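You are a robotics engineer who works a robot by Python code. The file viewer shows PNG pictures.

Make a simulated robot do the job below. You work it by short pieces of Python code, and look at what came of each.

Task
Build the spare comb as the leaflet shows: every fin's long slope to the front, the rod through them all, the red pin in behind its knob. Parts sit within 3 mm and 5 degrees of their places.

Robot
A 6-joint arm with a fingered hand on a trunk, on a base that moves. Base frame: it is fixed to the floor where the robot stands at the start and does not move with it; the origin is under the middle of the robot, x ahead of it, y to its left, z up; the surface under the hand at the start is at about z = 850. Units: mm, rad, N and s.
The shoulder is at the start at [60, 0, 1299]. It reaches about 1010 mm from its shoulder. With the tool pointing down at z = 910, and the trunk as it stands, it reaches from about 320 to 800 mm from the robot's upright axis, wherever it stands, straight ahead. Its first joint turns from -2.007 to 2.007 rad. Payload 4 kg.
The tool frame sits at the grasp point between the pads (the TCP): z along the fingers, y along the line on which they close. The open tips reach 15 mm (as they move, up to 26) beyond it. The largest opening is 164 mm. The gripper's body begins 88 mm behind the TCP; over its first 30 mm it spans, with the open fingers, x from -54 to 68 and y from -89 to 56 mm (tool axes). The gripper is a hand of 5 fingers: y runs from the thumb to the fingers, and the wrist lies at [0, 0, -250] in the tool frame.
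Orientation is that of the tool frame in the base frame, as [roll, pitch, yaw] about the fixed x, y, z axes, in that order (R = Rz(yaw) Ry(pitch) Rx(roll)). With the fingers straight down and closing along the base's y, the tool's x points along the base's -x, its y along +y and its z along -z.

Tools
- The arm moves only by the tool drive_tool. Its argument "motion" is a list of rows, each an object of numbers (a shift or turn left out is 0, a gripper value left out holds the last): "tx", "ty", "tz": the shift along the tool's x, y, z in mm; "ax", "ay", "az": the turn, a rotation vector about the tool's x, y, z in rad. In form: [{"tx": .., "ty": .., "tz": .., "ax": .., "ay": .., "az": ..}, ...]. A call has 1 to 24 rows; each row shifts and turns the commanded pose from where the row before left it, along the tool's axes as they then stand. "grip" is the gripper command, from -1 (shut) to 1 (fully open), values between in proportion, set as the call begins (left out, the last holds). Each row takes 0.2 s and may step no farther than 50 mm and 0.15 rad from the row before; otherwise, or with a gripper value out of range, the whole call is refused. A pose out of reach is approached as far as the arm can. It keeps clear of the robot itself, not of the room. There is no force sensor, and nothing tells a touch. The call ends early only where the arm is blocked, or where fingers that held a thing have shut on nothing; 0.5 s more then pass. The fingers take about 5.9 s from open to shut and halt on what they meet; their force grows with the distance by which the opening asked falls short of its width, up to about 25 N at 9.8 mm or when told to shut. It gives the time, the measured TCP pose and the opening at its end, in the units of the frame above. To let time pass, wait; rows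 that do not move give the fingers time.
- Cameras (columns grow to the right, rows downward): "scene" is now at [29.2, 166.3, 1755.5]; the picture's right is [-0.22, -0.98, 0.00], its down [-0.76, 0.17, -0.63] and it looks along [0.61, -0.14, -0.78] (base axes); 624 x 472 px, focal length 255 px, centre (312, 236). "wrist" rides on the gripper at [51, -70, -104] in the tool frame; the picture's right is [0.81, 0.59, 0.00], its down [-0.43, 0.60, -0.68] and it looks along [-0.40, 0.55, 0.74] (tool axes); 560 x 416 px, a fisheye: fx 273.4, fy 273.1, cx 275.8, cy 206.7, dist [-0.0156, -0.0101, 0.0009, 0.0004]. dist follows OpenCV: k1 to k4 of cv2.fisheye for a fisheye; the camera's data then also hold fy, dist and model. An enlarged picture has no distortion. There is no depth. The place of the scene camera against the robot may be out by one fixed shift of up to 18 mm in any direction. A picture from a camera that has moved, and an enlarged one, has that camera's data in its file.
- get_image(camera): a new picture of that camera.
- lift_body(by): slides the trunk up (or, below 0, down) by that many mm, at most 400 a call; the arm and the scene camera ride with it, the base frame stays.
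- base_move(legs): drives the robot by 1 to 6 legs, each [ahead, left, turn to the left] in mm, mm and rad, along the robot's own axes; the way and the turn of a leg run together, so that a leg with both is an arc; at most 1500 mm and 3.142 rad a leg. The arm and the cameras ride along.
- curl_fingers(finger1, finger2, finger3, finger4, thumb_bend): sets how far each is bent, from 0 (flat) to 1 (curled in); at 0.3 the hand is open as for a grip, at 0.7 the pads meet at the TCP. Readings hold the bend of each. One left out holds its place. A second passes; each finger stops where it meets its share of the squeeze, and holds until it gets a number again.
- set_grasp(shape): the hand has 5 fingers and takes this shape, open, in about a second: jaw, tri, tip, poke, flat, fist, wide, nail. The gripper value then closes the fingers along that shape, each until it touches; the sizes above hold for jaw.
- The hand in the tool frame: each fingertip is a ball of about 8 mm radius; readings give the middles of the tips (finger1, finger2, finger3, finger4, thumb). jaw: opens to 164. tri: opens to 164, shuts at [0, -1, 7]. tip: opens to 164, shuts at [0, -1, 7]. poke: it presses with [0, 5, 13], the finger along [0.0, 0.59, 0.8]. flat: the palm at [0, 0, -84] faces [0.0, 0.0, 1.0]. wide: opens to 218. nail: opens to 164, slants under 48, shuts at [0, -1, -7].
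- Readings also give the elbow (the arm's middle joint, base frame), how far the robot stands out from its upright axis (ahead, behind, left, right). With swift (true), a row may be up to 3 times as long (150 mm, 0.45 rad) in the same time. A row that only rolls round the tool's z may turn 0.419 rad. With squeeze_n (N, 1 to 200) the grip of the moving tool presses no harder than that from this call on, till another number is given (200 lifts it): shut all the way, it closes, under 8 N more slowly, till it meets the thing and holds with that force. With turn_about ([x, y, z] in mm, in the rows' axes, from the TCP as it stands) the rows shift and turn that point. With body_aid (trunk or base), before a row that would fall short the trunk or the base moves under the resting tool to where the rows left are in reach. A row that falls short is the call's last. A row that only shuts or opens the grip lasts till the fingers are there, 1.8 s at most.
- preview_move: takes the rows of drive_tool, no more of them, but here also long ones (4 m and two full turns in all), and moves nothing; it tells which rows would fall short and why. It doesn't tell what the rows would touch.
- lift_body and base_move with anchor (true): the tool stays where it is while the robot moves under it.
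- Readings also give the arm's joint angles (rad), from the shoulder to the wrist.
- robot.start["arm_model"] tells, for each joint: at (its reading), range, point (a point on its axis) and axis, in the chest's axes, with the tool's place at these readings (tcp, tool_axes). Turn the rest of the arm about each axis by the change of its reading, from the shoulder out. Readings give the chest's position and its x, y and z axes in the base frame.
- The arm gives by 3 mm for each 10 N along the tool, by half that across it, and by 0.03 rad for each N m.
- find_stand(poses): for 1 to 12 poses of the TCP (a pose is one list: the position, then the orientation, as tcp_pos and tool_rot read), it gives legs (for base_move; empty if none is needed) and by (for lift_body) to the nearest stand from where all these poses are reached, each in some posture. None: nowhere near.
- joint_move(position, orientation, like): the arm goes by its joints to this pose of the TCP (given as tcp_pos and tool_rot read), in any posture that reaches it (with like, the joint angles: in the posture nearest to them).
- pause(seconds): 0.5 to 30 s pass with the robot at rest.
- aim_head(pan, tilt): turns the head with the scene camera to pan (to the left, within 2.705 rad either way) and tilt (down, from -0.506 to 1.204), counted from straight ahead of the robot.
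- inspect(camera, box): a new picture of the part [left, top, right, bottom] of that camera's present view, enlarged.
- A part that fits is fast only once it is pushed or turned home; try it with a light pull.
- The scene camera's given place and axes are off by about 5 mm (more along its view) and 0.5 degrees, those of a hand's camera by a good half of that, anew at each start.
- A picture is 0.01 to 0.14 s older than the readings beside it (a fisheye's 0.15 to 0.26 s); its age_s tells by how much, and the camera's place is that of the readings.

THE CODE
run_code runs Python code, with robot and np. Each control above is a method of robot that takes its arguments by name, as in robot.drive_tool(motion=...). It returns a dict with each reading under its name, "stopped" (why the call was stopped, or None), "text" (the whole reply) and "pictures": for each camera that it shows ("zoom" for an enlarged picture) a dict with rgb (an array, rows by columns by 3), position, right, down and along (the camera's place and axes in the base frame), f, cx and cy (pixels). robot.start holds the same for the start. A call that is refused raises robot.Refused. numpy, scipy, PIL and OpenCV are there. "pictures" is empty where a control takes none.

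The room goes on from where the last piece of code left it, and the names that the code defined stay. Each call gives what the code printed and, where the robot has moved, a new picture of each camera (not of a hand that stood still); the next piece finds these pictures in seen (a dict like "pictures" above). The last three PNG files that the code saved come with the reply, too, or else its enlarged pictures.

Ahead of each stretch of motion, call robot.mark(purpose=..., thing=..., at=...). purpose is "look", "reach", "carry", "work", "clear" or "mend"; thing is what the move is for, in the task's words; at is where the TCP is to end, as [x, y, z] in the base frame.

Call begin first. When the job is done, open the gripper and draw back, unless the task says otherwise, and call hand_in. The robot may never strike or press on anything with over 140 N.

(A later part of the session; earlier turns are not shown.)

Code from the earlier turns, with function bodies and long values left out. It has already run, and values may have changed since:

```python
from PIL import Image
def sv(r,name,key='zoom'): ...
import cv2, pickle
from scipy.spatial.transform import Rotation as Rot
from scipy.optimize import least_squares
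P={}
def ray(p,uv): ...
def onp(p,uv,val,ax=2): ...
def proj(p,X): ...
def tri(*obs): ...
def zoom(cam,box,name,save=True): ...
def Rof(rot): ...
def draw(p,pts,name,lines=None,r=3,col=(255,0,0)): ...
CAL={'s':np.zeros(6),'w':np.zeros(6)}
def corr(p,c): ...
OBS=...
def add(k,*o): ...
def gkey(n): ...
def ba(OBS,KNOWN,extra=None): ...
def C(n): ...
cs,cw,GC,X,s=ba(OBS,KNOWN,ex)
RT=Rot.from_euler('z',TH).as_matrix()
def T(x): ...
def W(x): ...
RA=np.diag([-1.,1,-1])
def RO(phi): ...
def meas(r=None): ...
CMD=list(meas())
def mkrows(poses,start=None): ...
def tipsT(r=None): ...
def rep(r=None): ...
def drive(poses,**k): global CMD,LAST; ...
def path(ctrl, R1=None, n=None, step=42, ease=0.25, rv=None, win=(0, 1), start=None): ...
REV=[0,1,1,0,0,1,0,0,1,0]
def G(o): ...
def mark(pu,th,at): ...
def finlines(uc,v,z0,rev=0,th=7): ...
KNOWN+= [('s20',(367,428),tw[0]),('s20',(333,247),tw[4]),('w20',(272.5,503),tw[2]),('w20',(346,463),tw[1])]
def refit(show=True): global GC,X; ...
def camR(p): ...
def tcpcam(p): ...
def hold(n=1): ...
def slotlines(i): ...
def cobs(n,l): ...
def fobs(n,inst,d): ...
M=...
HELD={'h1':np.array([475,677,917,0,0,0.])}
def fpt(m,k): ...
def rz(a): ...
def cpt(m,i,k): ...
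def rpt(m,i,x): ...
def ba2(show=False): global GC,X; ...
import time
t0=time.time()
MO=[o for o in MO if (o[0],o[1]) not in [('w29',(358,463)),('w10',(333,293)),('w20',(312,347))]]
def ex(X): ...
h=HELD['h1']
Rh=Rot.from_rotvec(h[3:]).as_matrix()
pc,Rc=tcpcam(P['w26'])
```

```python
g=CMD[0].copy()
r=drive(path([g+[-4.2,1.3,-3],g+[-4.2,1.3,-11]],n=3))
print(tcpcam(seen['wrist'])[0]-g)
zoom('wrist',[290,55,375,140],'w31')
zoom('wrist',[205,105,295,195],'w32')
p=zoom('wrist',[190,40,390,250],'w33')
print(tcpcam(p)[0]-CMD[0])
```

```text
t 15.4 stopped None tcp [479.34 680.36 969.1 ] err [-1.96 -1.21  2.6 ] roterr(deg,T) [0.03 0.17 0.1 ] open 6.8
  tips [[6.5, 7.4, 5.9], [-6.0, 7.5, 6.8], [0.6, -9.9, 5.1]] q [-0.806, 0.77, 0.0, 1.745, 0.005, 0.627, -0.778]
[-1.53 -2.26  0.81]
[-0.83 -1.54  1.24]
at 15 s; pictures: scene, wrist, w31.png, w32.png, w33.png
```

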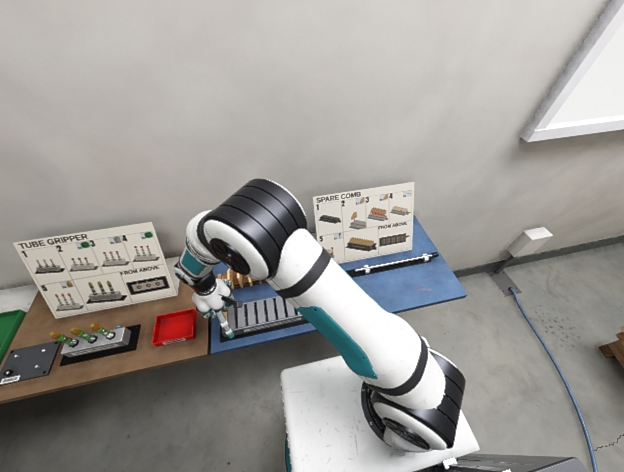

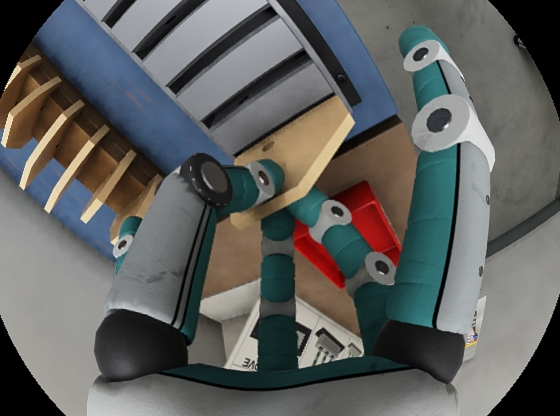

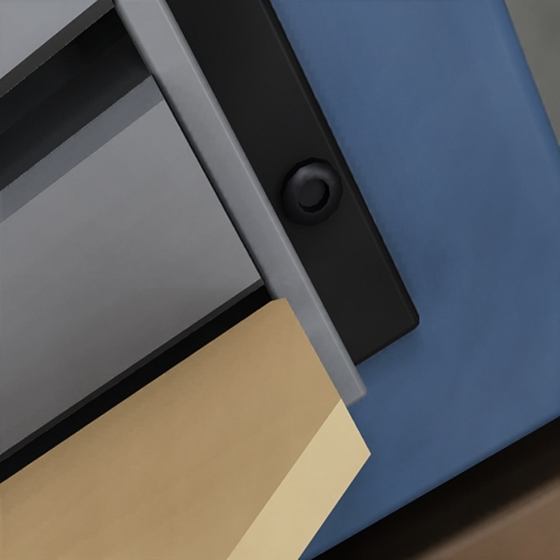

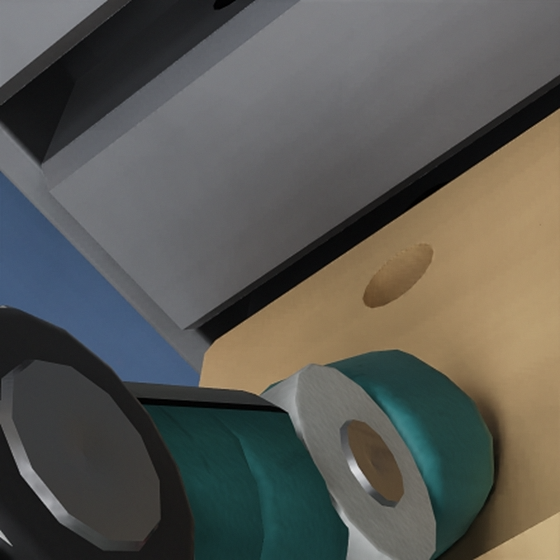

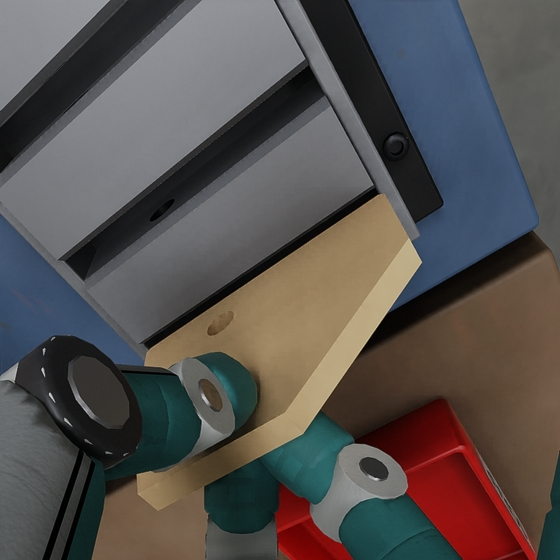

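```python
from scipy.ndimage import map_coordinates, gaussian_filter
def chan(p,k):
    key='_ch'+k
    if key not in p:
        im=p['rgb'].astype(float); R_,G_,B_=im[...,0],im[...,1],im[...,2]
        p[key]=gaussian_filter({'g':im.mean(2),'o':np.minimum(R_-B_,1.7*(G_-B_))+0.3*G_,'r':R_,'red':R_-np.maximum(G_,B_)}[k],0.8)
    return p[key]
def edgefit(pics,segs,x0,prior,rng=(5,3,1.5,0.8),name=None,xp=None):
    # segs: (a,b,dir to the bright side,channel) in the object's frame; x: pose in table axes
    x=np.array(x0,float); xp=x.copy() if xp is None else xp
    tf=lambda x,q: (np.array(q)@Rot.from_rotvec(x[3:]).as_matrix().T+x[:3])@RT.T
    for rg in rng:
        ob=[]
        for p in pics:
            Q=[];U=[];N=[]
            for a,b,d,ch in segs:
                a=np.array(a,float);b=np.array(b,float); n=max(3,int(np.linalg.norm(b-a)/3)); q=a+(b-a)*np.linspace(.12,.88,n)[:,None] if n<5 else a+(b-a)*np.linspace(.04,.96,n)[:,None]
                uv=proj(p,tf(x,q)); t=proj(p,tf(x,q+(b-a)*1e-3))-uv; t/=np.linalg.norm(t,axis=1)[:,None]; nn=np.stack([-t[:,1],t[:,0]],1)
                nn*=np.sign(((proj(p,tf(x,q+0.1*np.array(d)))-uv)*nn).sum(1))[:,None]
                im=chan(p,ch)
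                for qi,u,m in zip(q,uv,nn):
                    if not(4<u[0]<im.shape[1]-5 and 4<u[1]<im.shape[0]-5): continue
                    px=max(2.5,rg*p['f']/np.linalg.norm(tf(x,qi)-p['position'])); s=np.arange(-px,px+.01,.25)
                    pts=u+s[:,None]*m; gr=np.gradient(map_coordinates(im,[pts[:,1],pts[:,0]],order=1,mode='nearest'),s); gr=gaussian_filter(gr,2)
                    j=np.argmax(gr*(1-0.4*(s/px)**2))
                    if gr[j]>2.5 and 0<j<len(s)-1: Q.append(qi);U.append(pts[j]);N.append(m)
            if Q: ob.append((p,np.array(Q),np.array(U),np.array(N)))
        def res(x): return np.concatenate([((proj(p,tf(x,Q))-U)*N).sum(1)/1.0 for p,Q,U,N in ob]+[(x-xp)/prior])
        s=least_squares(res,x,loss='cauchy',f_scale=max(1,rg),x_scale=[1,1,1,.01,.01,.01]); x=s.x
    e=s.fun[:-6]
    return x,(len(e),round(float(np.median(np.abs(e))),2),round(float((np.abs(e)<1.5).mean()),2)),[(tf(x,a),tf(x,b)) for a,b,_,_ in segs]
def finsegs():
    f=lambda k:fpt(M,k)
    return [(f('bR'),f('cR'),(0,0,1),'o'),(f('aR'),f('NR'),(1,0,0),'o'),(f('NR'),f('NL'),(1,0,1),'o'),(f('NL'),f('FL'),(0,-1,0),'o'),(f('FL'),f('BL'),(0,-1,0),'o'),(f('BR'),f('BL'),(-1,0,0),'o'),(f('NR'),f('FR'),(0,1,0),'g')]
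def combsegs(i):
    S=[];cw=M['ccw'];cp=M['cp']
    for j in range(0,min(3,10-i)): S.append(((-39,-cp*j-cw,0),(39,-cp*j-cw,0),(0,-1,0),'g'))
    v0=-cp*min(2,9-i)-13
    S+= [((-RAILF,v0,RAILZ),(-RAILF,0,RAILZ),(1,0,0),'g'),((RAILB,v0,RAILZ),(RAILB,-6,RAILZ),(-1,0,0),'r')]
    return S
RAILF=44.8;RAILB=44.8;RAILZ=-2.3
D6=np.array([1,1,1,57.3,57.3,57.3])
def rel(n,i,name='a.png',cg=False):
    p=C(n) if cg else corr(P[n],CAL['w']); pc,Rc=tcpcam(P[n])
    xf,qf,Lf=edgefit([p],finsegs(),np.r_[pc+FOFF,0,0,0],np.array([5,3,5,.08,.08,.08]))
    xc,qc,Lc=edgefit([p],combsegs(i),np.r_[cpt(M,i,'MM'),0,0,M['cyaw']],np.array([2,2,.5,.0005,.0005,.002]),rng=(4,2,1,0.6))
    print('fin',xf*D6,qf,'off',xf[:3]-pc);print('slot',xc*D6,qc,'vs model',xc[:3]-cpt(M,i,'MM'));print('fin-slot',(xf-xc)*D6)
    draw(p,None,name,Lf+Lc); return xf-xc
FOFF=HELD['h1'][:3]-tcpcam(P['w26'])[0]-[0,1.0,0];print(FOFF)
d=rel('w25',0,'a.png',True); d=rel('w33',0,'b.png')
```

```text
[ -6.62  -1.47 -59.19]
fin [477.37 677.51 919.19  -0.37  -0.67   0.  ] (86, 0.17, 1.0) off [ -6.61  -0.49 -59.12]
slot [472.22 678.17 908.78  -0.01  -0.01  -0.01] (100, 0.63, 0.81) vs model [-0.92 -0.63  2.45]
fin-slot [ 5.14 -0.65 10.41 -0.36 -0.66  0.02]
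fin [472.9  678.59 907.33  -0.26  -0.53   0.04] (86, 0.14, 1.0) off [ -7.57  -1.44 -60.41]
slot [473.5  678.48 905.54   0.     0.    -0.17] (80, 0.06, 0.99) vs model [ 0.35 -0.32 -0.79]
fin-slot [-0.6   0.11  1.79 -0.26 -0.53  0.2 ]
at 15 s; pictures: a.png, b.png
```

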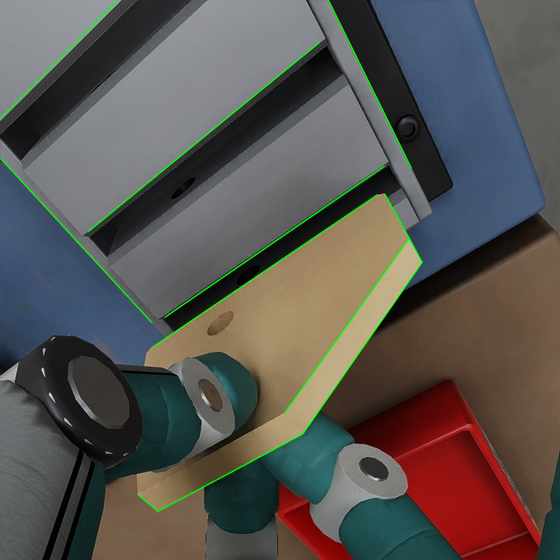

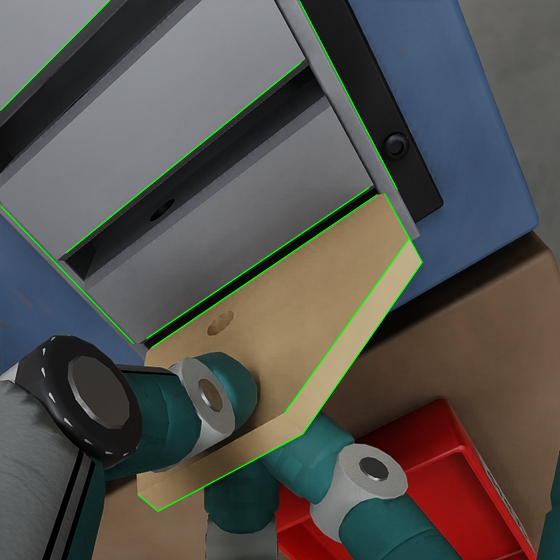

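```python
def combsegs(i,fine):
    S=[];cw=M['ccw'];cp=M['cp'];hl=M['chl']
    for j in range(0,min(3,10-i)):
        S.append(((-39,-cp*j-cw,0),(39,-cp*j-cw,0),(0,-1,0),'g'))
        ln=cp-2*cw if i+j<9 else 9
        if fine: S+=[((-hl,-cp*j-cw-1,0),(-hl,-cp*j-cw-ln+1,0),(1,0,0),'g'),((hl,-cp*j-cw-1,0),(hl,-cp*j-cw-ln+1,0),(-1,0,0),'g')]
    if not fine: S.append(((-RAILF,-cp*min(2,9-i)-13,RAILZ),(-RAILF,0,RAILZ),(1,0,0),'g'))
    return S
def rel(n,i,name='a.png',cg=False,x0=None):
    p=C(n) if cg else corr(P[n],CAL['w']); pc,Rc=tcpcam(P[n])
    xf,qf,Lf=edgefit([p],finsegs(),np.r_[pc+FOFF,0,0,0] if x0 is None else x0,np.array([5,3,5,.08,.08,.08]),rng=(5,5,3,1.5,0.8))
    xp=np.r_[cpt(M,i,'MM'),0,0,M['cyaw']];pr=np.array([2,2,.4,.0005,.0005,.002])
    xc,qc,Lc=edgefit([p],combsegs(i,0),xp,pr,rng=(4,2,1))
    xc,qc,Lc=edgefit([p],combsegs(i,1),xc,pr,rng=(1,0.6),xp=xp)
    print('fin',xf*D6,qf,'off',xf[:3]-pc);print('slot',qc,'vs model',xc[:3]-cpt(M,i,'MM'));print('fin-slot',(xf-xc)*D6)
    draw(p,None,name,Lf+Lc); return xf-xc
d=rel('w25',0,'a.png',True); d=rel('w33',0,'a.png')
g=CMD[0].copy()
r=drive(path([g+[-d[0]*.5,0,-2],g+[-d[0]*.5,0,-27.5]],n=5))
p=zoom('wrist',[190,40,390,250],'w34')
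print(tcpcam(p)[0]-CMD[0])
```

```text
fin [477.37 677.51 919.2   -0.37  -0.66   0.01] (86, 0.14, 1.0) off [ -6.6   -0.5  -59.11]
slot (86, 0.13, 1.0) vs model [ 0.02 -0.19  0.07]
fin-slot [ 4.2  -1.1  12.8  -0.37 -0.66  0.14]
fin [472.91 678.6  907.33  -0.26  -0.53   0.04] (86, 0.16, 1.0) off [ -7.57  -1.44 -60.41]
slot (84, 0.13, 1.0) vs model [ 1.44 -0.34 -0.67]
fin-slot [-1.68  0.14  1.67 -0.25 -0.53  0.18]
t 16.6 stopped None tcp [487.9  682.31 951.  ] err [ 5.76  0.74 12.  ] roterr(deg,T) [ 0.38 -0.4   0.28] open 7.9
  tips [[3.5, 7.8, 4.9], [-8.0, 8.3, 5.3], [-0.1, -7.5, 5.2]] q [-0.803, 0.817, 0.0, 1.719, 0.0, 0.593, -0.777]
[ 6.02  0.45 10.98]
at 17 s; pictures: scene, wrist, a.png, w34.png
```

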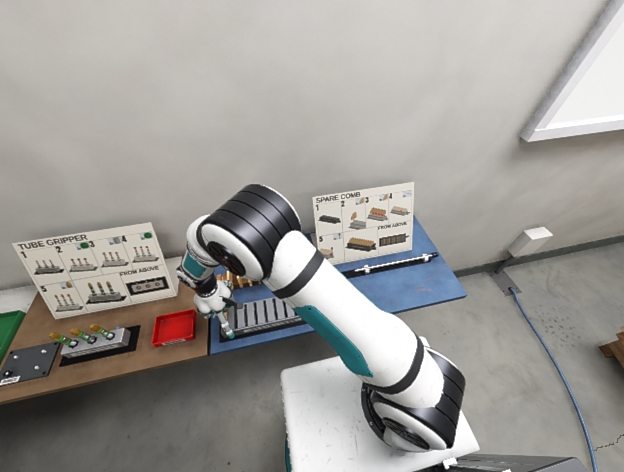

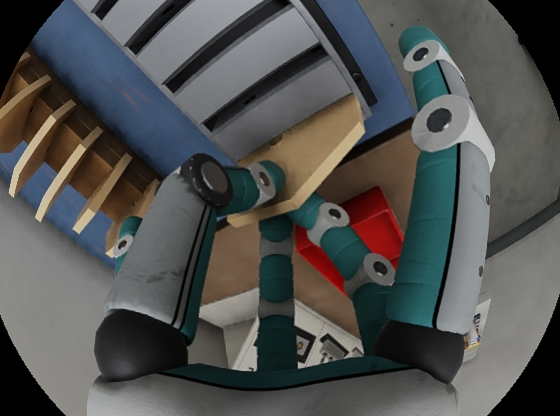

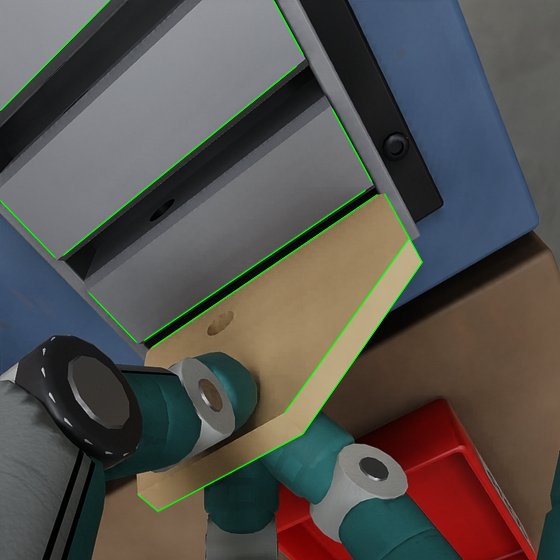

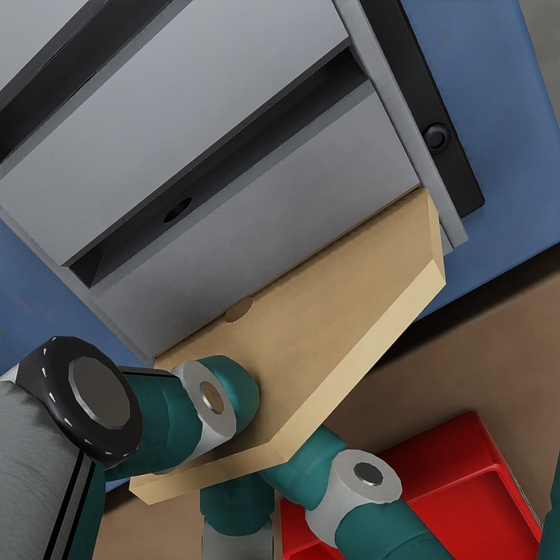

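```python
zoom('wrist',[315,65,385,135],'w35')
zoom('wrist',[205,115,285,195],'w36')
zoom('scene',[205,295,255,340],'s36')
```

```text
at 17 s; pictures: w35.png, w36.png, s36.png
```

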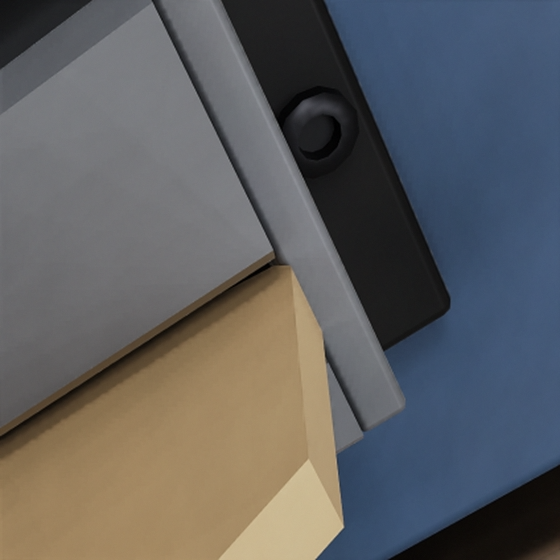

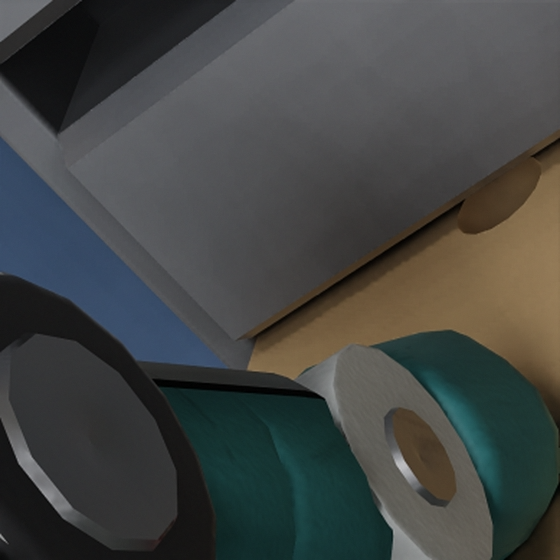

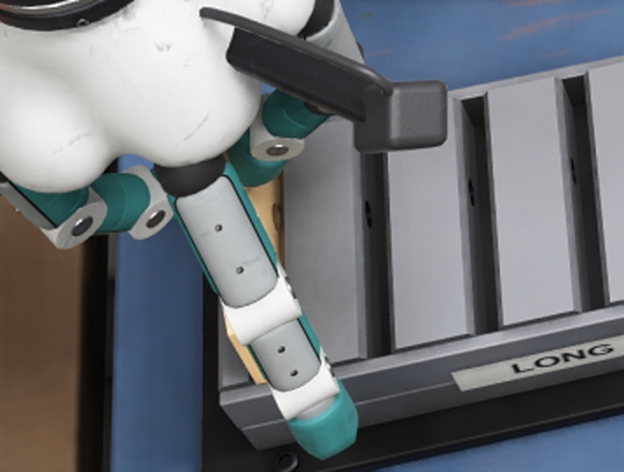

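```python
def pnp(obs,x0,prior=None):
    def res(x):
        R=Rot.from_rotvec(x[3:]).as_matrix()
        r=[proj(corr(P[n],CAL[n[0]]),W(x[:3]+R@q))[0]-uv for n,uv,q in obs]
        if prior is not None: r.append((x-x0)/prior)
        return np.concatenate(r)
    s=least_squares(res,x0,x_scale=[1,1,1,.01,.01,.01]); return s.x,s.fun
ob=[('w34',uv,fpt(M,k)) for k,uv in dict(FR=(268,444),FL=(283,463),BR=(128,487),BL=(147,505)).items()]+[('w35',uv,fpt(M,k)) for k,uv in dict(aR=(290,265),NR=(308,459),NL=(344,528),aL=(323,330)).items()]+[('w36',(499,195),fpt(M,'HR'))]
xf,e=pnp(ob,np.array([475,678,900,0,0.2,0]));print(xf*D6,e)
d=rel('w34',0,'a.png',x0=xf)
Rf=Rot.from_rotvec(d[3:]).as_matrix()
for k in ['aR','bR','cR','dR','eR']: print(k,d[:3]+Rf@fpt(M,k))
# look at the rail's section in earlier pictures
for n,l in [('w21',[(298,345),(317,333),(327,324),(323,284),(316,222),(308,233),(314,277)])]:
    for uv in l: print(uv,T(onp(C(n),uv,M['cz']))-cpt(M,0,'MM'),T(onp(C(n),uv,M['cz']-2.2))-cpt(M,0,'MM'))
Image.fromarray(cv2.resize(P['w21']['rgb'][200:370,250:420],None,fx=4,fy=4,interpolation=cv2.INTER_CUBIC)).save('b.png')
im=zoom('wrist',[205,125,245,165],'w37',False)['rgb']; Image.fromarray(np.clip(im.astype(float)*2,0,255).astype(np.uint8)).save('c.png')
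```

```text
[471.07 678.66 894.7   -2.75  12.05  -0.26] [-1.43 -1.14  2.18 -0.86 -0.35  2.85  0.38 -0.05  1.4   0.07 -0.2   0.63 -0.99 -0.6  -0.15  0.27 -0.25 -0.59]
fin [470.65 683.27 896.12   3.35   8.87   2.06] (79, 1.11, 0.65) off [-17.51   1.25 -53.86]
slot (79, 0.5, 1.0) vs model [ 0.4  -0.08  1.22]
fin-slot [ -2.9    4.55 -11.43   3.34   8.87   2.12]
aR [-42.95  -0.75  -3.19]
bR [-41.69  -0.57  -5.61]
cR [ 36.13   2.7  -17.67]
dR [ 38.07   2.64 -15.75]
eR [42.51  1.06 12.5 ]
(298, 345) [47.19 14.25  0.  ] [46.17 15.19 -2.2 ]
(317, 333) [43.42 14.36  0.  ] [42.34 15.3  -2.2 ]
(327, 324) [41.4  13.88  0.  ] [40.3  14.82 -2.2 ]
(323, 284) [41.29  5.72  0.  ] [40.19  6.55 -2.2 ]
(316, 222) [41.27 -5.98  0.  ] [40.17 -5.3  -2.2 ]
(308, 233) [42.82 -5.11  0.  ] [41.74 -4.42 -2.2 ]
(314, 277) [42.72  3.3   0.  ] [41.63  4.11 -2.2 ]
at 17 s; pictures: a.png, b.png, c.png
```

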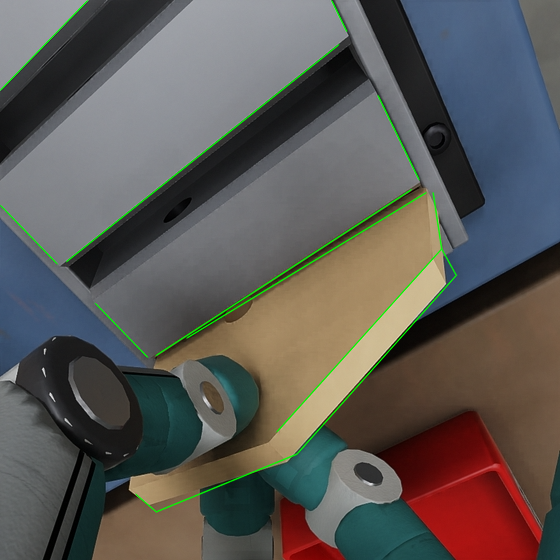

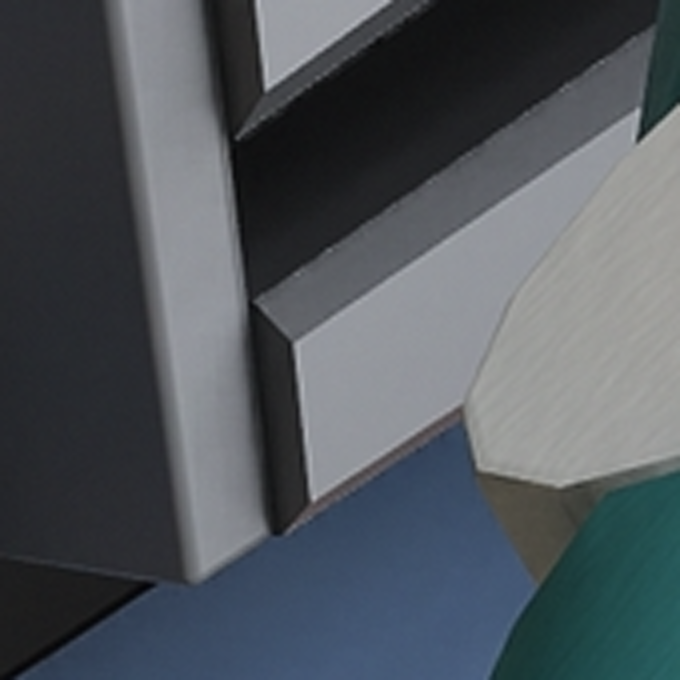

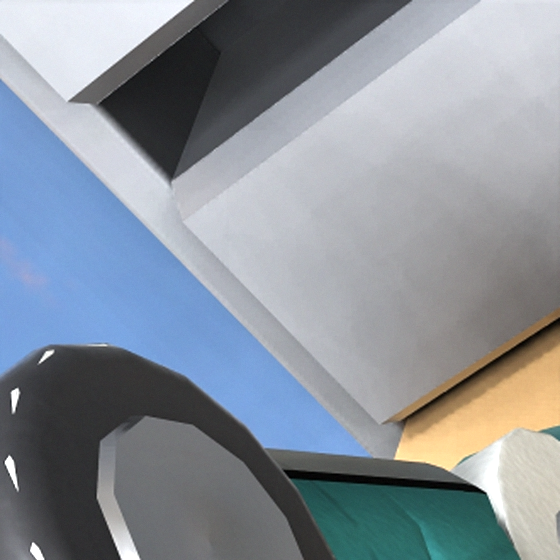

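```python
def ry(a): return Rot.from_euler('y',a,degrees=True).as_matrix()
def intool(n,xf):
    pc,Rc=tcpcam(P[n]); return Rc.T@(xf[:3]-pc),Rc.T@Rot.from_rotvec(xf[3:]).as_matrix()
print(intool('w33',np.r_[472.91,678.6,907.33,np.radians([-.26,-.53,.04])])[0], np.degrees(Rot.from_matrix(tcpcam(P['w33'])[1]@RA.T).as_rotvec()))
ft,fR=intool('w34',xf); print(ft,np.degrees(Rot.from_matrix(RA@fR).as_rotvec()))
B=np.array([-1.8,-1.0,2.0])
Rt=ry(-8)@RA
want=cpt(M,0,'MM')+[0.5,0,-4.6]
ft2=ft+[2,0,1]
tg=want-Rt@ft2-B; tg[1]=CMD[0][1]
print(tg-CMD[0])
mark('mend','first fin',tg)
r=drive(path([CMD[0]+[2,0,10],tg],Rt,n=5))
p=zoom('wrist',[190,40,390,250],'w38')
print(tcpcam(p)[0]-CMD[0])
zoom('wrist',[315,65,385,135],'w39')
zoom('wrist',[205,115,285,195],'w40')
```

```text
[ 7.41 -1.57 60.43] [0.14 0.15 0.12]
[17.62 -3.67 55.1 ] [-3.12 12.58 -0.54]
[ 4.93  0.   19.01]
t 18.1 stopped None tcp [485.12 681.91 959.7 ] err [-1.95  0.34  1.69] roterr(deg,T) [-0.26  0.26  0.24] open 7.7
  tips [[3.4, 7.8, 4.4], [-6.6, 7.8, 6.5], [0.4, -8.7, 4.4]] q [-0.848, 0.757, 0.0, 1.81, -0.216, 0.492, -0.548]
[-2.99  0.59  1.93]
at 18 s; pictures: scene, wrist, w38.png, w39.png, w40.png
```

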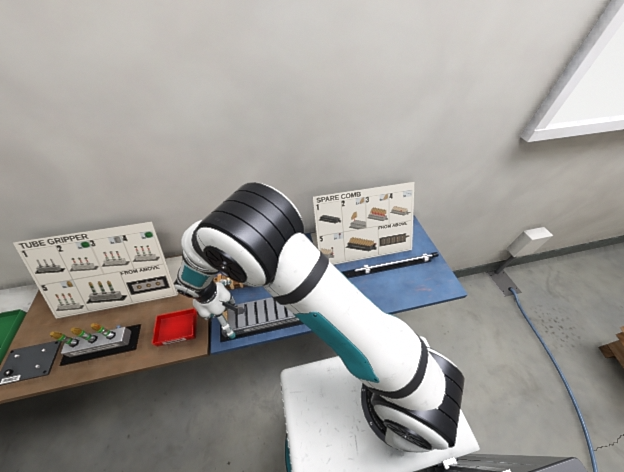

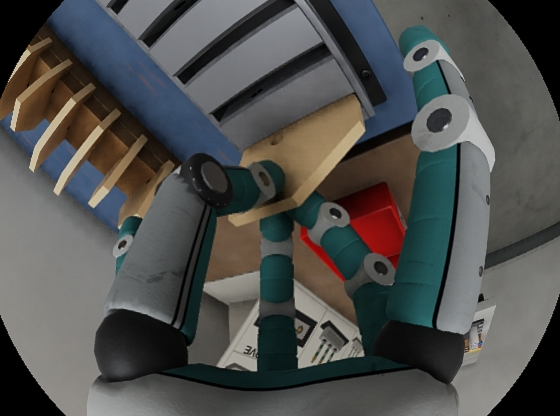

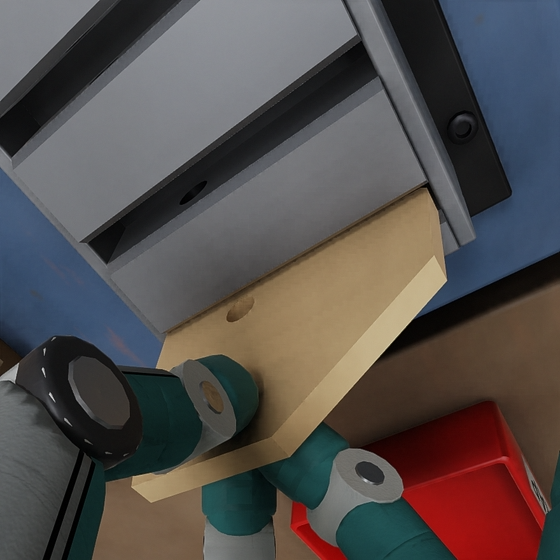

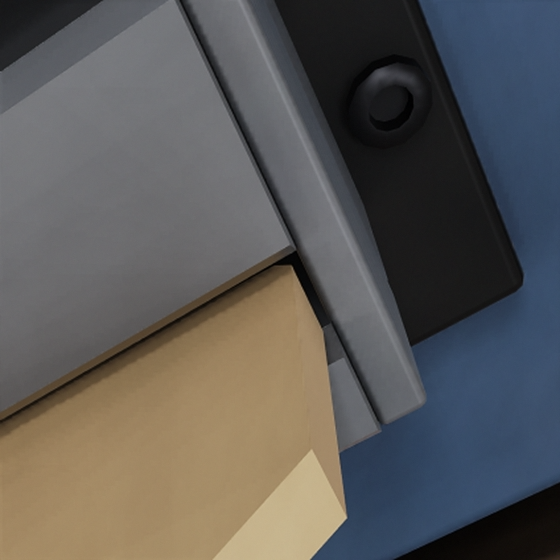

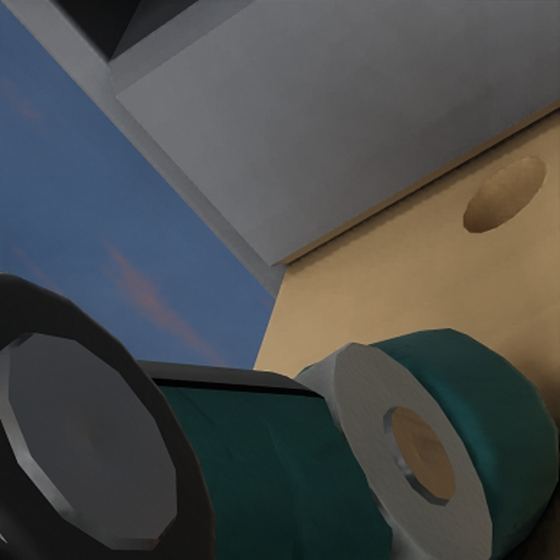

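```python
ob=[('w38',uv,fpt(M,k)) for k,uv in dict(FR=(272,437),FL=(288,457),BR=(132,485),BL=(151,502)).items()]+[('w39',uv,fpt(M,k)) for k,uv in dict(aR=(293,265),NR=(311,449),NL=(347,517),aL=(323,329)).items()]+[('w40',(505,194),fpt(M,'HR'))]
xf,e=pnp(ob,np.array([475,678,900,0,0.1,0]));print(xf*D6,e)
def slotfit(n,i):
    p=corr(P[n],CAL['w']);xp=np.r_[cpt(M,i,'MM'),0,0,M['cyaw']];pr=np.array([2,2,.4,.0005,.0005,.002])
    xc,qc,Lc=edgefit([p],combsegs(i,0),xp,pr,rng=(4,2,1))
    xc,qc,Lc=edgefit([p],combsegs(i,1),xc,pr,rng=(1,0.6),xp=xp); print('slot',qc,xc[:3]-xp[:3]); return xc
xc=slotfit('w38',0); d=xf-xc; print(d*D6)
Rf=Rot.from_rotvec(d[3:]).as_matrix()
for k in ['aR','bR','cR','dR','eR']: print(k,d[:3]+Rf@fpt(M,k))
```

```text
[474.29 679.31 901.53  -2.4    3.93  -0.28] [-1.26 -0.41  1.12 -0.66 -0.71  1.5  -0.18 -0.01 -0.96 -0.47  0.71  0.2  -0.42  0.22  0.22  0.39  0.84 -0.51]
slot (81, 0.4, 1.0) [0.83 0.56 2.42]
[ 0.32 -0.06 -7.22 -2.41  3.93 -0.18]
aR [-40.48  -3.27  -2.07]
bR [-39.01  -3.37  -4.37]
cR [39.62 -3.73 -9.77]
dR [41.39 -3.64 -7.69]
eR [43.36 -2.45 20.86]
at 18 s; pictures: none, as the robot has not moved
```

```python
def rx(a): return Rot.from_euler('x',a,degrees=True).as_matrix()
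pc,Rc=tcpcam(P['w38']); arm=pc-xf[:3]   # from fin's bottom middle to TCP
g,Rg=CMD[0].copy(),CMD[1].copy()
ps=[]
for s,dz in [(0.4,-1),(0.8,-4),(1,-9),(1,-15),(1,-19)]:
    Q=rx(2*s)@ry(-3.9*s); ps.append((g-arm+Q@arm+[-0.2*s,0,dz],Q@Rg))
r=drive(ps)
p=zoom('wrist',[190,40,390,250],'w41')
print(tcpcam(p)[0]-CMD[0])
```

```text
t 19.5 stopped None tcp [480.04 678.59 941.7 ] err [-2.83 -0.92  2.1 ] roterr(deg,T) [-0.06  0.38 -0.06] open 7.6
  tips [[3.4, 7.8, 4.4], [-6.6, 7.8, 6.5], [0.4, -8.7, 4.4]] q [-0.864, 0.77, 0.0, 1.874, -0.368, 0.36, -0.377]
[-2.8   0.59  2.27]
at 20 s; pictures: scene, wrist, w41.png
```

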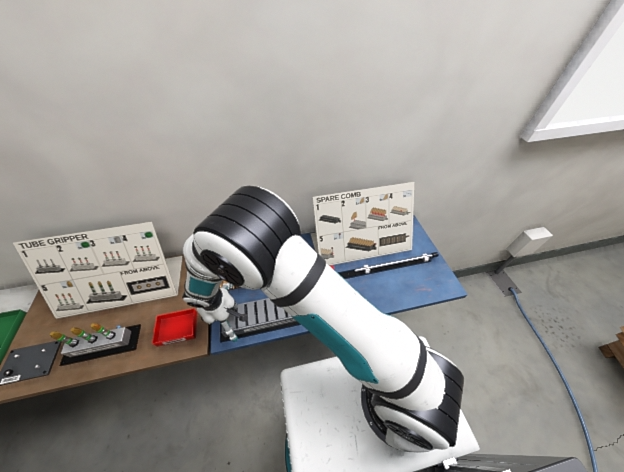

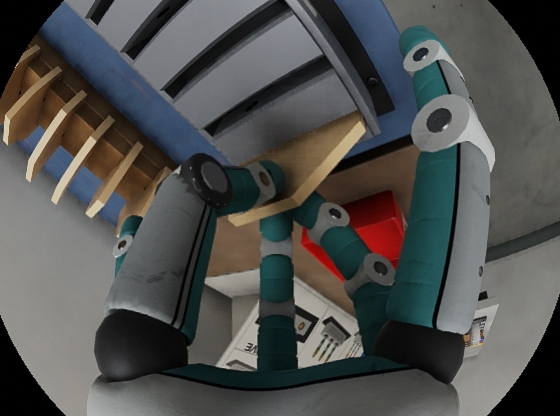

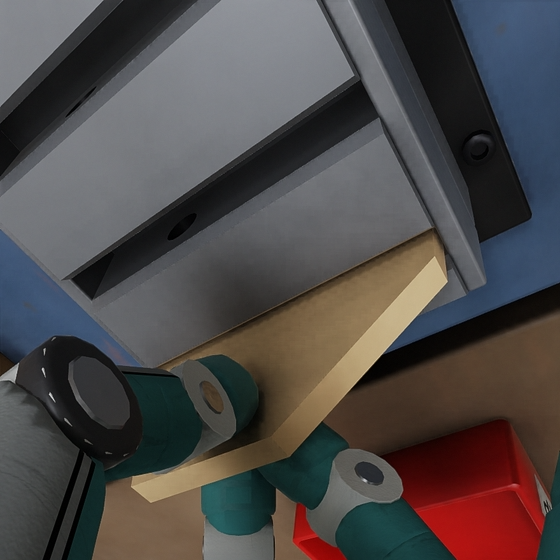

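```python
mark('clear','first fin',CMD[0]+[0,0,30])
r=drive(hold(1),grip=G(19))
p=zoom('wrist',[190,40,390,250],'w42')
print(tcpcam(p)[0]-CMD[0])
```

```text
t 21.0 stopped None tcp [480.7  678.35 941.5 ] err [-2.17 -1.16  1.9 ] roterr(deg,T) [-0.06  0.32 -0.06] open 19.7
  tips [[8.5, 14.1, 6.3], [-10.8, 13.3, 5.5], [0.8, -16.8, 6.1]] q [-0.864, 0.77, 0.0, 1.874, -0.374, 0.36, -0.37]
[-0.76 -0.56  2.86]
at 21 s; pictures: scene, wrist, w42.png
```

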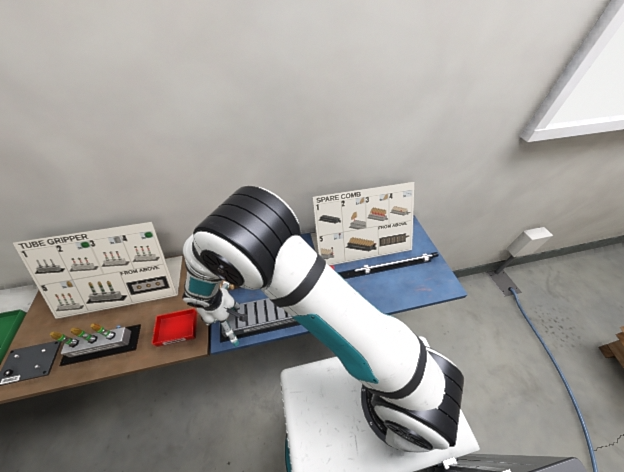

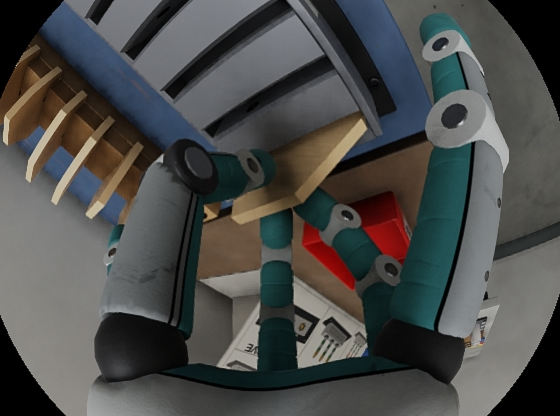

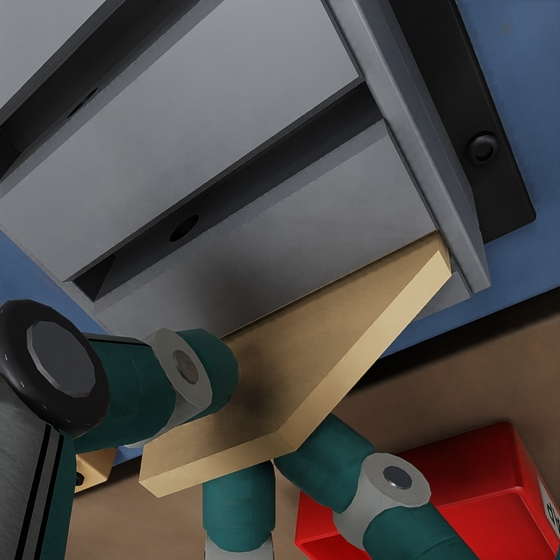

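```python
ob=[('w42',uv,fpt(M,k)) for k,uv in dict(FR=(279,429),FL=(296,450),BR=(138,480),BL=(157,498),NR=(439,249),NL=(452,274)).items()]
xf,e=pnp(ob,np.array([475,678,880,0,0,0]),np.array([50,50,50,.01,.01,.005]));xc=slotfit('w42',0);print((xf-xc)*D6,e)
def turnpath(p1,phi0,phi1,zl,nl=2,n=24,top=None,lift=None):
    # rise straight in nl rows, then travel and turn together
    p0,R0=CMD; tilt=Rot.from_matrix(R0@RO(phi0).T).as_rotvec(); out=[]
    for k in range(1,nl+1): out.append((p0+[0,0,zl*(lift[k-1] if lift else (k/nl)**1.3)],R0))
    a=out[-1][0]; m=n-nl; p1=np.array(p1,float); top=top or max(a[2],p1[2])+20
    ps=path([[a[0],a[1],top],[p1[0],p1[1],top],p1],n=m,ease=0.12,start=(a,R0))
    w=np.ones(m); w[-1]=0.6 if m>21 else 1; w[0]=0.7 if m>21 else 1; cum=np.cumsum(w)/w.sum()
    for (q,_),s in zip(ps,cum): out.append((q,Rot.from_rotvec(tilt*(1-s)).as_matrix()@RO(phi0+(phi1-phi0)*s)))
    return out
def grippos(i): return rpt(M,i,[9,1.2,M['H']-9.5+5.5])
BR_=np.array([-1.9,0.0,0.3])
tg=grippos(1)-BR_; print(tg)
mark('reach','second fin',tg)
r=drive(turnpath(tg+[0,0,32],0,np.pi,30))
p=zoom('wrist',[190,40,390,250],'w43',False)
print(tcpcam(p)[0]-CMD[0])
def topsegs():
    f=lambda k:fpt(M,k)
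    return [(f('aR'),f('NR'),(1,0,0),'o'),(f('NR'),f('NL'),(1,0,1),'o'),(f('NL'),f('FL'),(0,-1,0),'g'),(f('FL'),f('BL'),(0,-1,0),'g'),(f('NR'),f('FR'),(0,1,0),'g'),(f('FR'),f('BR'),(0,1,0),'g')]
def rackdraw(n,name='a.png',idx=range(10)):
    L=[]
    for i in idx: L+=[(W(rpt(M,i,a)),W(rpt(M,i,b))) for a,b,_,_ in topsegs()]+[(W(rpt(M,i,fpt(M,k+'R'))),W(rpt(M,i,fpt(M,k+'L')))) for k in 'FB']
    draw(corr(P[n],CAL['w']),None,name,L)
rackdraw('w43',idx=[1,2,3])
```

```text
slot (70, 0.3, 0.94) [1.51 0.11 2.61]
[  0.54   0.23 -27.09   0.18  -0.14  -0.09] [-1.25  0.25  0.01 -0.71  0.31  1.48  0.67 -0.81  0.3  -0.14  0.14 -0.02  0.    0.02  0.04  0.32 -0.25 -0.98]
[637.13 659.24 931.85]
t 26.2 stopped None tcp [636.01 659.31 964.9 ] err [-1.12  0.07  1.05] roterr(deg,T) [-0.09 -0.06  0.08] open 18.1
  tips [[10.1, 13.7, 6.5], [-11.0, 13.4, 7.1], [-0.4, -18.1, 7.5]] q [-0.611, 1.004, 0.0, 1.292, 0.0, 0.846, 2.173]
[-0.78 -0.61  0.23]
at 26 s; pictures: scene, wrist, a.png
```

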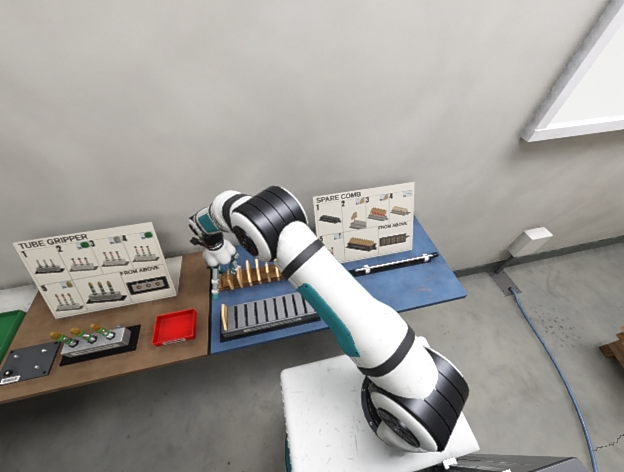

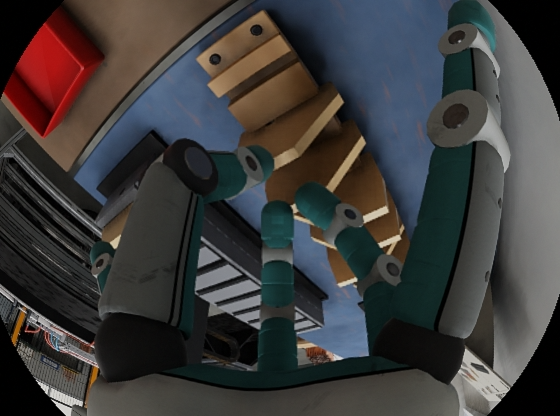

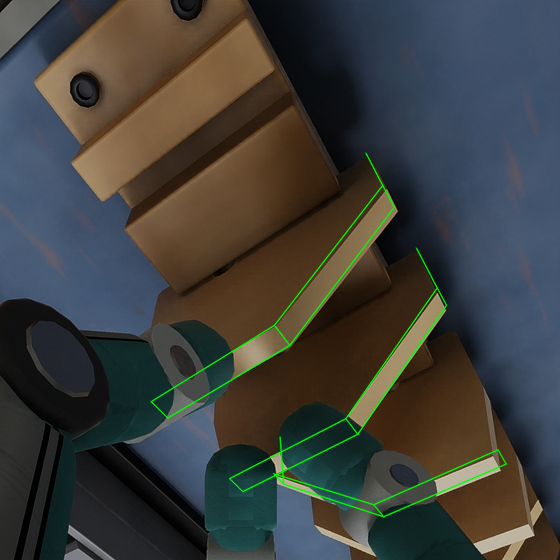

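```python
r=drive(path([tg],n=3))
r=drive(hold(1),grip=-1)
assert 5<r['opening']<10
BC=np.array([-1.8,-1.0,1.5]); FT=np.array([8.2,-1.3,61.5]); PITCH=4.0
def hoverpose(i,dz=10):
    Rt=ry(PITCH)@RA
    return cpt(M,i,'MM')+[-2.0,0,dz]-Rt@FT-BC,Rt
def carry(i):
    g=CMD[0].copy(); hp,Rt=hoverpose(i)
    mark('carry','fin %d'%(i+1),hp-[0,0,37])
    if REV[i]:
        ps=[(g+[0,0,z],CMD[1]) for z in (6,24,55)]
        a=ps[-1][0]; top=g[2]+112
        b=path([[a[0],a[1],top+25],[a[0]-40,a[1],top],[hp[0]+30,hp[1],top-10],[hp[0],hp[1],top-20]],n=21,ease=0.02,start=(a,CMD[1]))
        ps+=[(q,RO(np.pi-0.1485*(k+1))) for k,(q,_) in enumerate(b)]
        return ps,hp,Rt
    return path([g+[0,0,80],g+[0,0,72],hp+[10,0,25],hp],Rt,n=12,win=(0.25,0.95)),hp,Rt
ps,hp,Rt=carry(1)
print(np.array([q-CMD[0] for q,_ in ps]),hp-CMD[0])
```

```text
t 27.2 stopped None tcp [635.43 659.38 932.8 ] err [-1.7   0.13  0.95] roterr(deg,T) [-0.09 -0.06  0.31] open 18.1
  tips [[10.1, 13.7, 6.5], [-11.0, 13.4, 7.1], [-0.4, -18.1, 7.5]] q [-0.613, 1.061, 0.0, 1.272, 0.0, 0.806, 2.171]
t 28.7 stopped None tcp [635.26 659.52 933.3 ] err [-1.88  0.27  1.45] roterr(deg,T) [-0.09 -0.06  0.31] open 3.5
  tips [[6.1, 8.2, 6.0], [-4.8, 8.1, 6.8], [-0.6, -8.8, 5.7]] q [-0.613, 1.061, 0.0, 1.274, 0.0, 0.806, 2.171]
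Traceback (most recent call last):
  File "code40", line 4, in <module>
    assert 5<r['opening']<10
           ^^^^^^^^^^^^^^^^^
AssertionError
at 29 s; pictures: scene, wrist
```

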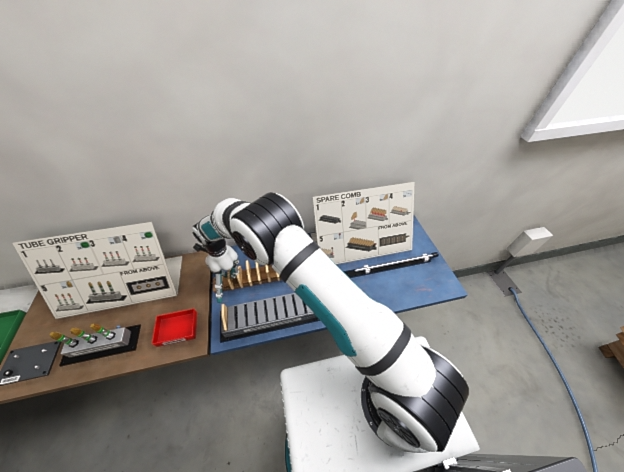

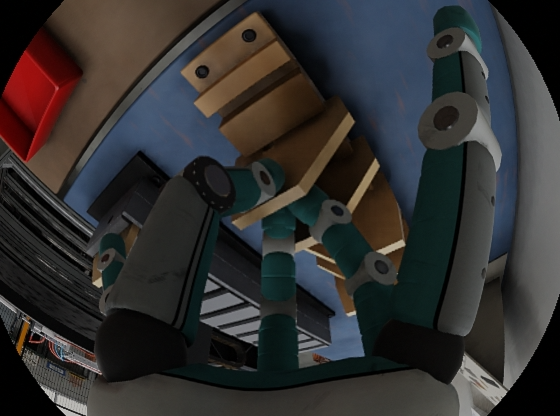

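```python
BC=np.array([-1.8,-1.0,1.5]); FT=np.array([8.2,-1.3,61.5]); PITCH=4.0
def hoverpose(i,dz=10):
    Rt=ry(PITCH)@RA
    return cpt(M,i,'MM')+[-2.0,0,dz]-Rt@FT-BC,Rt
def sstep(x): x=np.clip(x,0,1); return x*x*(3-2*x)
def carry(i):
    g=CMD[0].copy(); hp,Rt=hoverpose(i)
    mark('carry','fin %d'%(i+1),hp-[0,0,37])
    if REV[i]:
        e=hp[2]-g[2]; zs=np.interp(np.arange(1,25),[1,2,3,4,5,6,8,18,20,21,22,23,24],[6,24,52,76,89,95,98,98,95,88,74,e+10,e]); ps=[]
        for k in range(1,25):
            s=max(0,k-3)/21; h=sstep((k-3)/19.5); q=g+(hp-g)*h; q[2]=g[2]+zs[k-1]
            ps.append((q,ry(PITCH*s)@RO(np.pi*(1-s))))
        return ps
    return path([g+[0,0,80],g+[0,0,72],hp+[10,0,25],hp],Rt,n=12,win=(0.25,0.95))
def measure(i,name='a.png'):
    n='wm%d_%d'%(i,len(P)); zoom('wrist',[190,40,390,250],n,False)
    p=corr(P[n],CAL['w']); pc,Rc=tcpcam(P[n])
    x0=np.r_[pc+Rc@FT,Rot.from_matrix(Rc@RA.T).as_rotvec()]
    xf,qf,Lf=edgefit([p],finsegs(),x0,np.array([5,3,5,.08,.08,.08]),rng=(4,4,3,1.5,0.8))
    xp=np.r_[cpt(M,i,'MM'),0,0,M['cyaw']];pr=np.array([2,2,.4,.0005,.0005,.002])
    xc,qc,Lc=edgefit([p],combsegs(i,0),xp,pr,rng=(4,2,1))
    xc,qc,Lc=edgefit([p],combsegs(i,1),xc+[0.8,0,0,0,0,0],pr,rng=(1.2,0.6),xp=xp)
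    print('cam-cmd',pc-CMD[0],'fin in tool',intool(n,xf)[0],qf,'| slot',qc,xc[:3]-xp[:3]);print('fin-slot',(xf-xc)*D6)
    draw(p,None,name,Lf+Lc); return xf-xc,pc-xf[:3]
r=drive(carry(1))
d,arm=measure(1)
```

```text
t 34.0 stopped None tcp [484.23 645.97 977.9 ] err [-1.11 -0.86  2.29] roterr(deg,T) [0.03 0.35 0.22] open 3.3
  tips [[7.0, 8.1, 6.6], [-4.8, 8.1, 6.8], [-0.6, -8.8, 5.7]] q [-0.733, 0.737, 0.0, 1.78, 0.08, 0.681, -0.913]
cam-cmd [-1.5   0.15  2.01] fin in tool [ 6.72 -1.6  61.18] (86, 0.13, 1.0) | slot (83, 0.12, 1.0) [ 0.55 -0.43  1.1 ]
fin-slot [-0.96  1.16  9.67 -0.49  2.39  1.07]
at 34 s; pictures: scene, wrist, a.png
```

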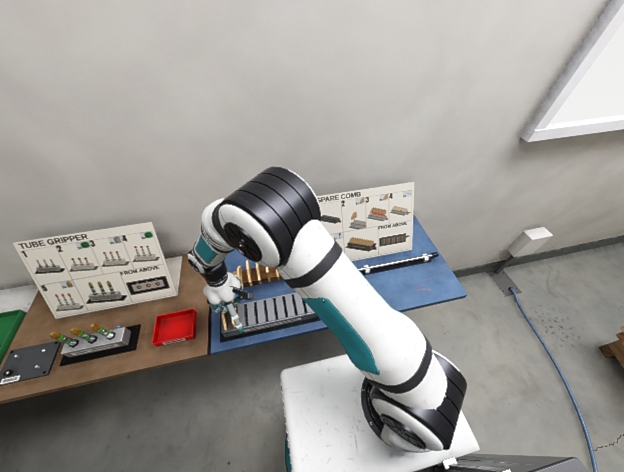

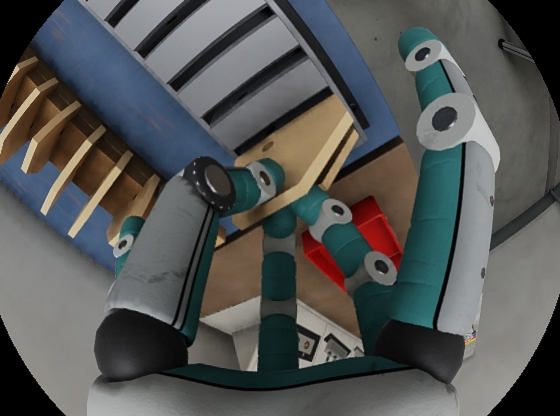

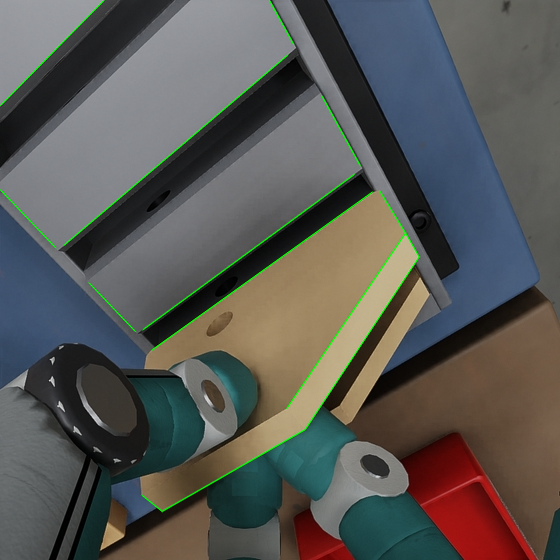

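```python
def insert(d,arm):
    g,Rg=CMD[0].copy(),CMD[1].copy(); Rf=Rot.from_rotvec(d[3:]).as_matrix(); ps=[]
    for u,z,pi_ in [(-1.8,6,4.5),(-1.8,1,4.5),(-1.8,-3.7,4.5),(0.3,-4.6,4.5),(1.2,-5.3,4.5),(1.2,-9.5,3.2),(0.5,-16,1.2),(0.2,-23,0),(0.2,-26.7,0)]:
        Q=ry(pi_)@Rf.T; ps.append((g-arm+Q@arm+np.array([u,0,z])-d[:3],Q@Rg))
    r=drive(ps)
    n='wi%d'%len(P); p=zoom('wrist',[190,40,390,250],n,False); Image.fromarray(p['rgb']).save('b.png')
    e=tcpcam(p)[0]-CMD[0]; print('cam-cmd',e); return e
e=insert(d,arm)
```

```text
t 36.2 stopped None tcp [482.08 644.43 941.9 ] err [-1.92 -0.54  2.24] roterr(deg,T) [-0.01  0.45  0.12] open 3.4
  tips [[7.0, 8.1, 6.6], [-4.8, 8.1, 6.8], [-0.6, -8.8, 5.7]] q [-0.742, 0.794, 0.0, 1.799, 0.054, 0.567, -0.866]
cam-cmd [-2.08 -0.1   2.23]
at 36 s; pictures: scene, wrist, b.png
```

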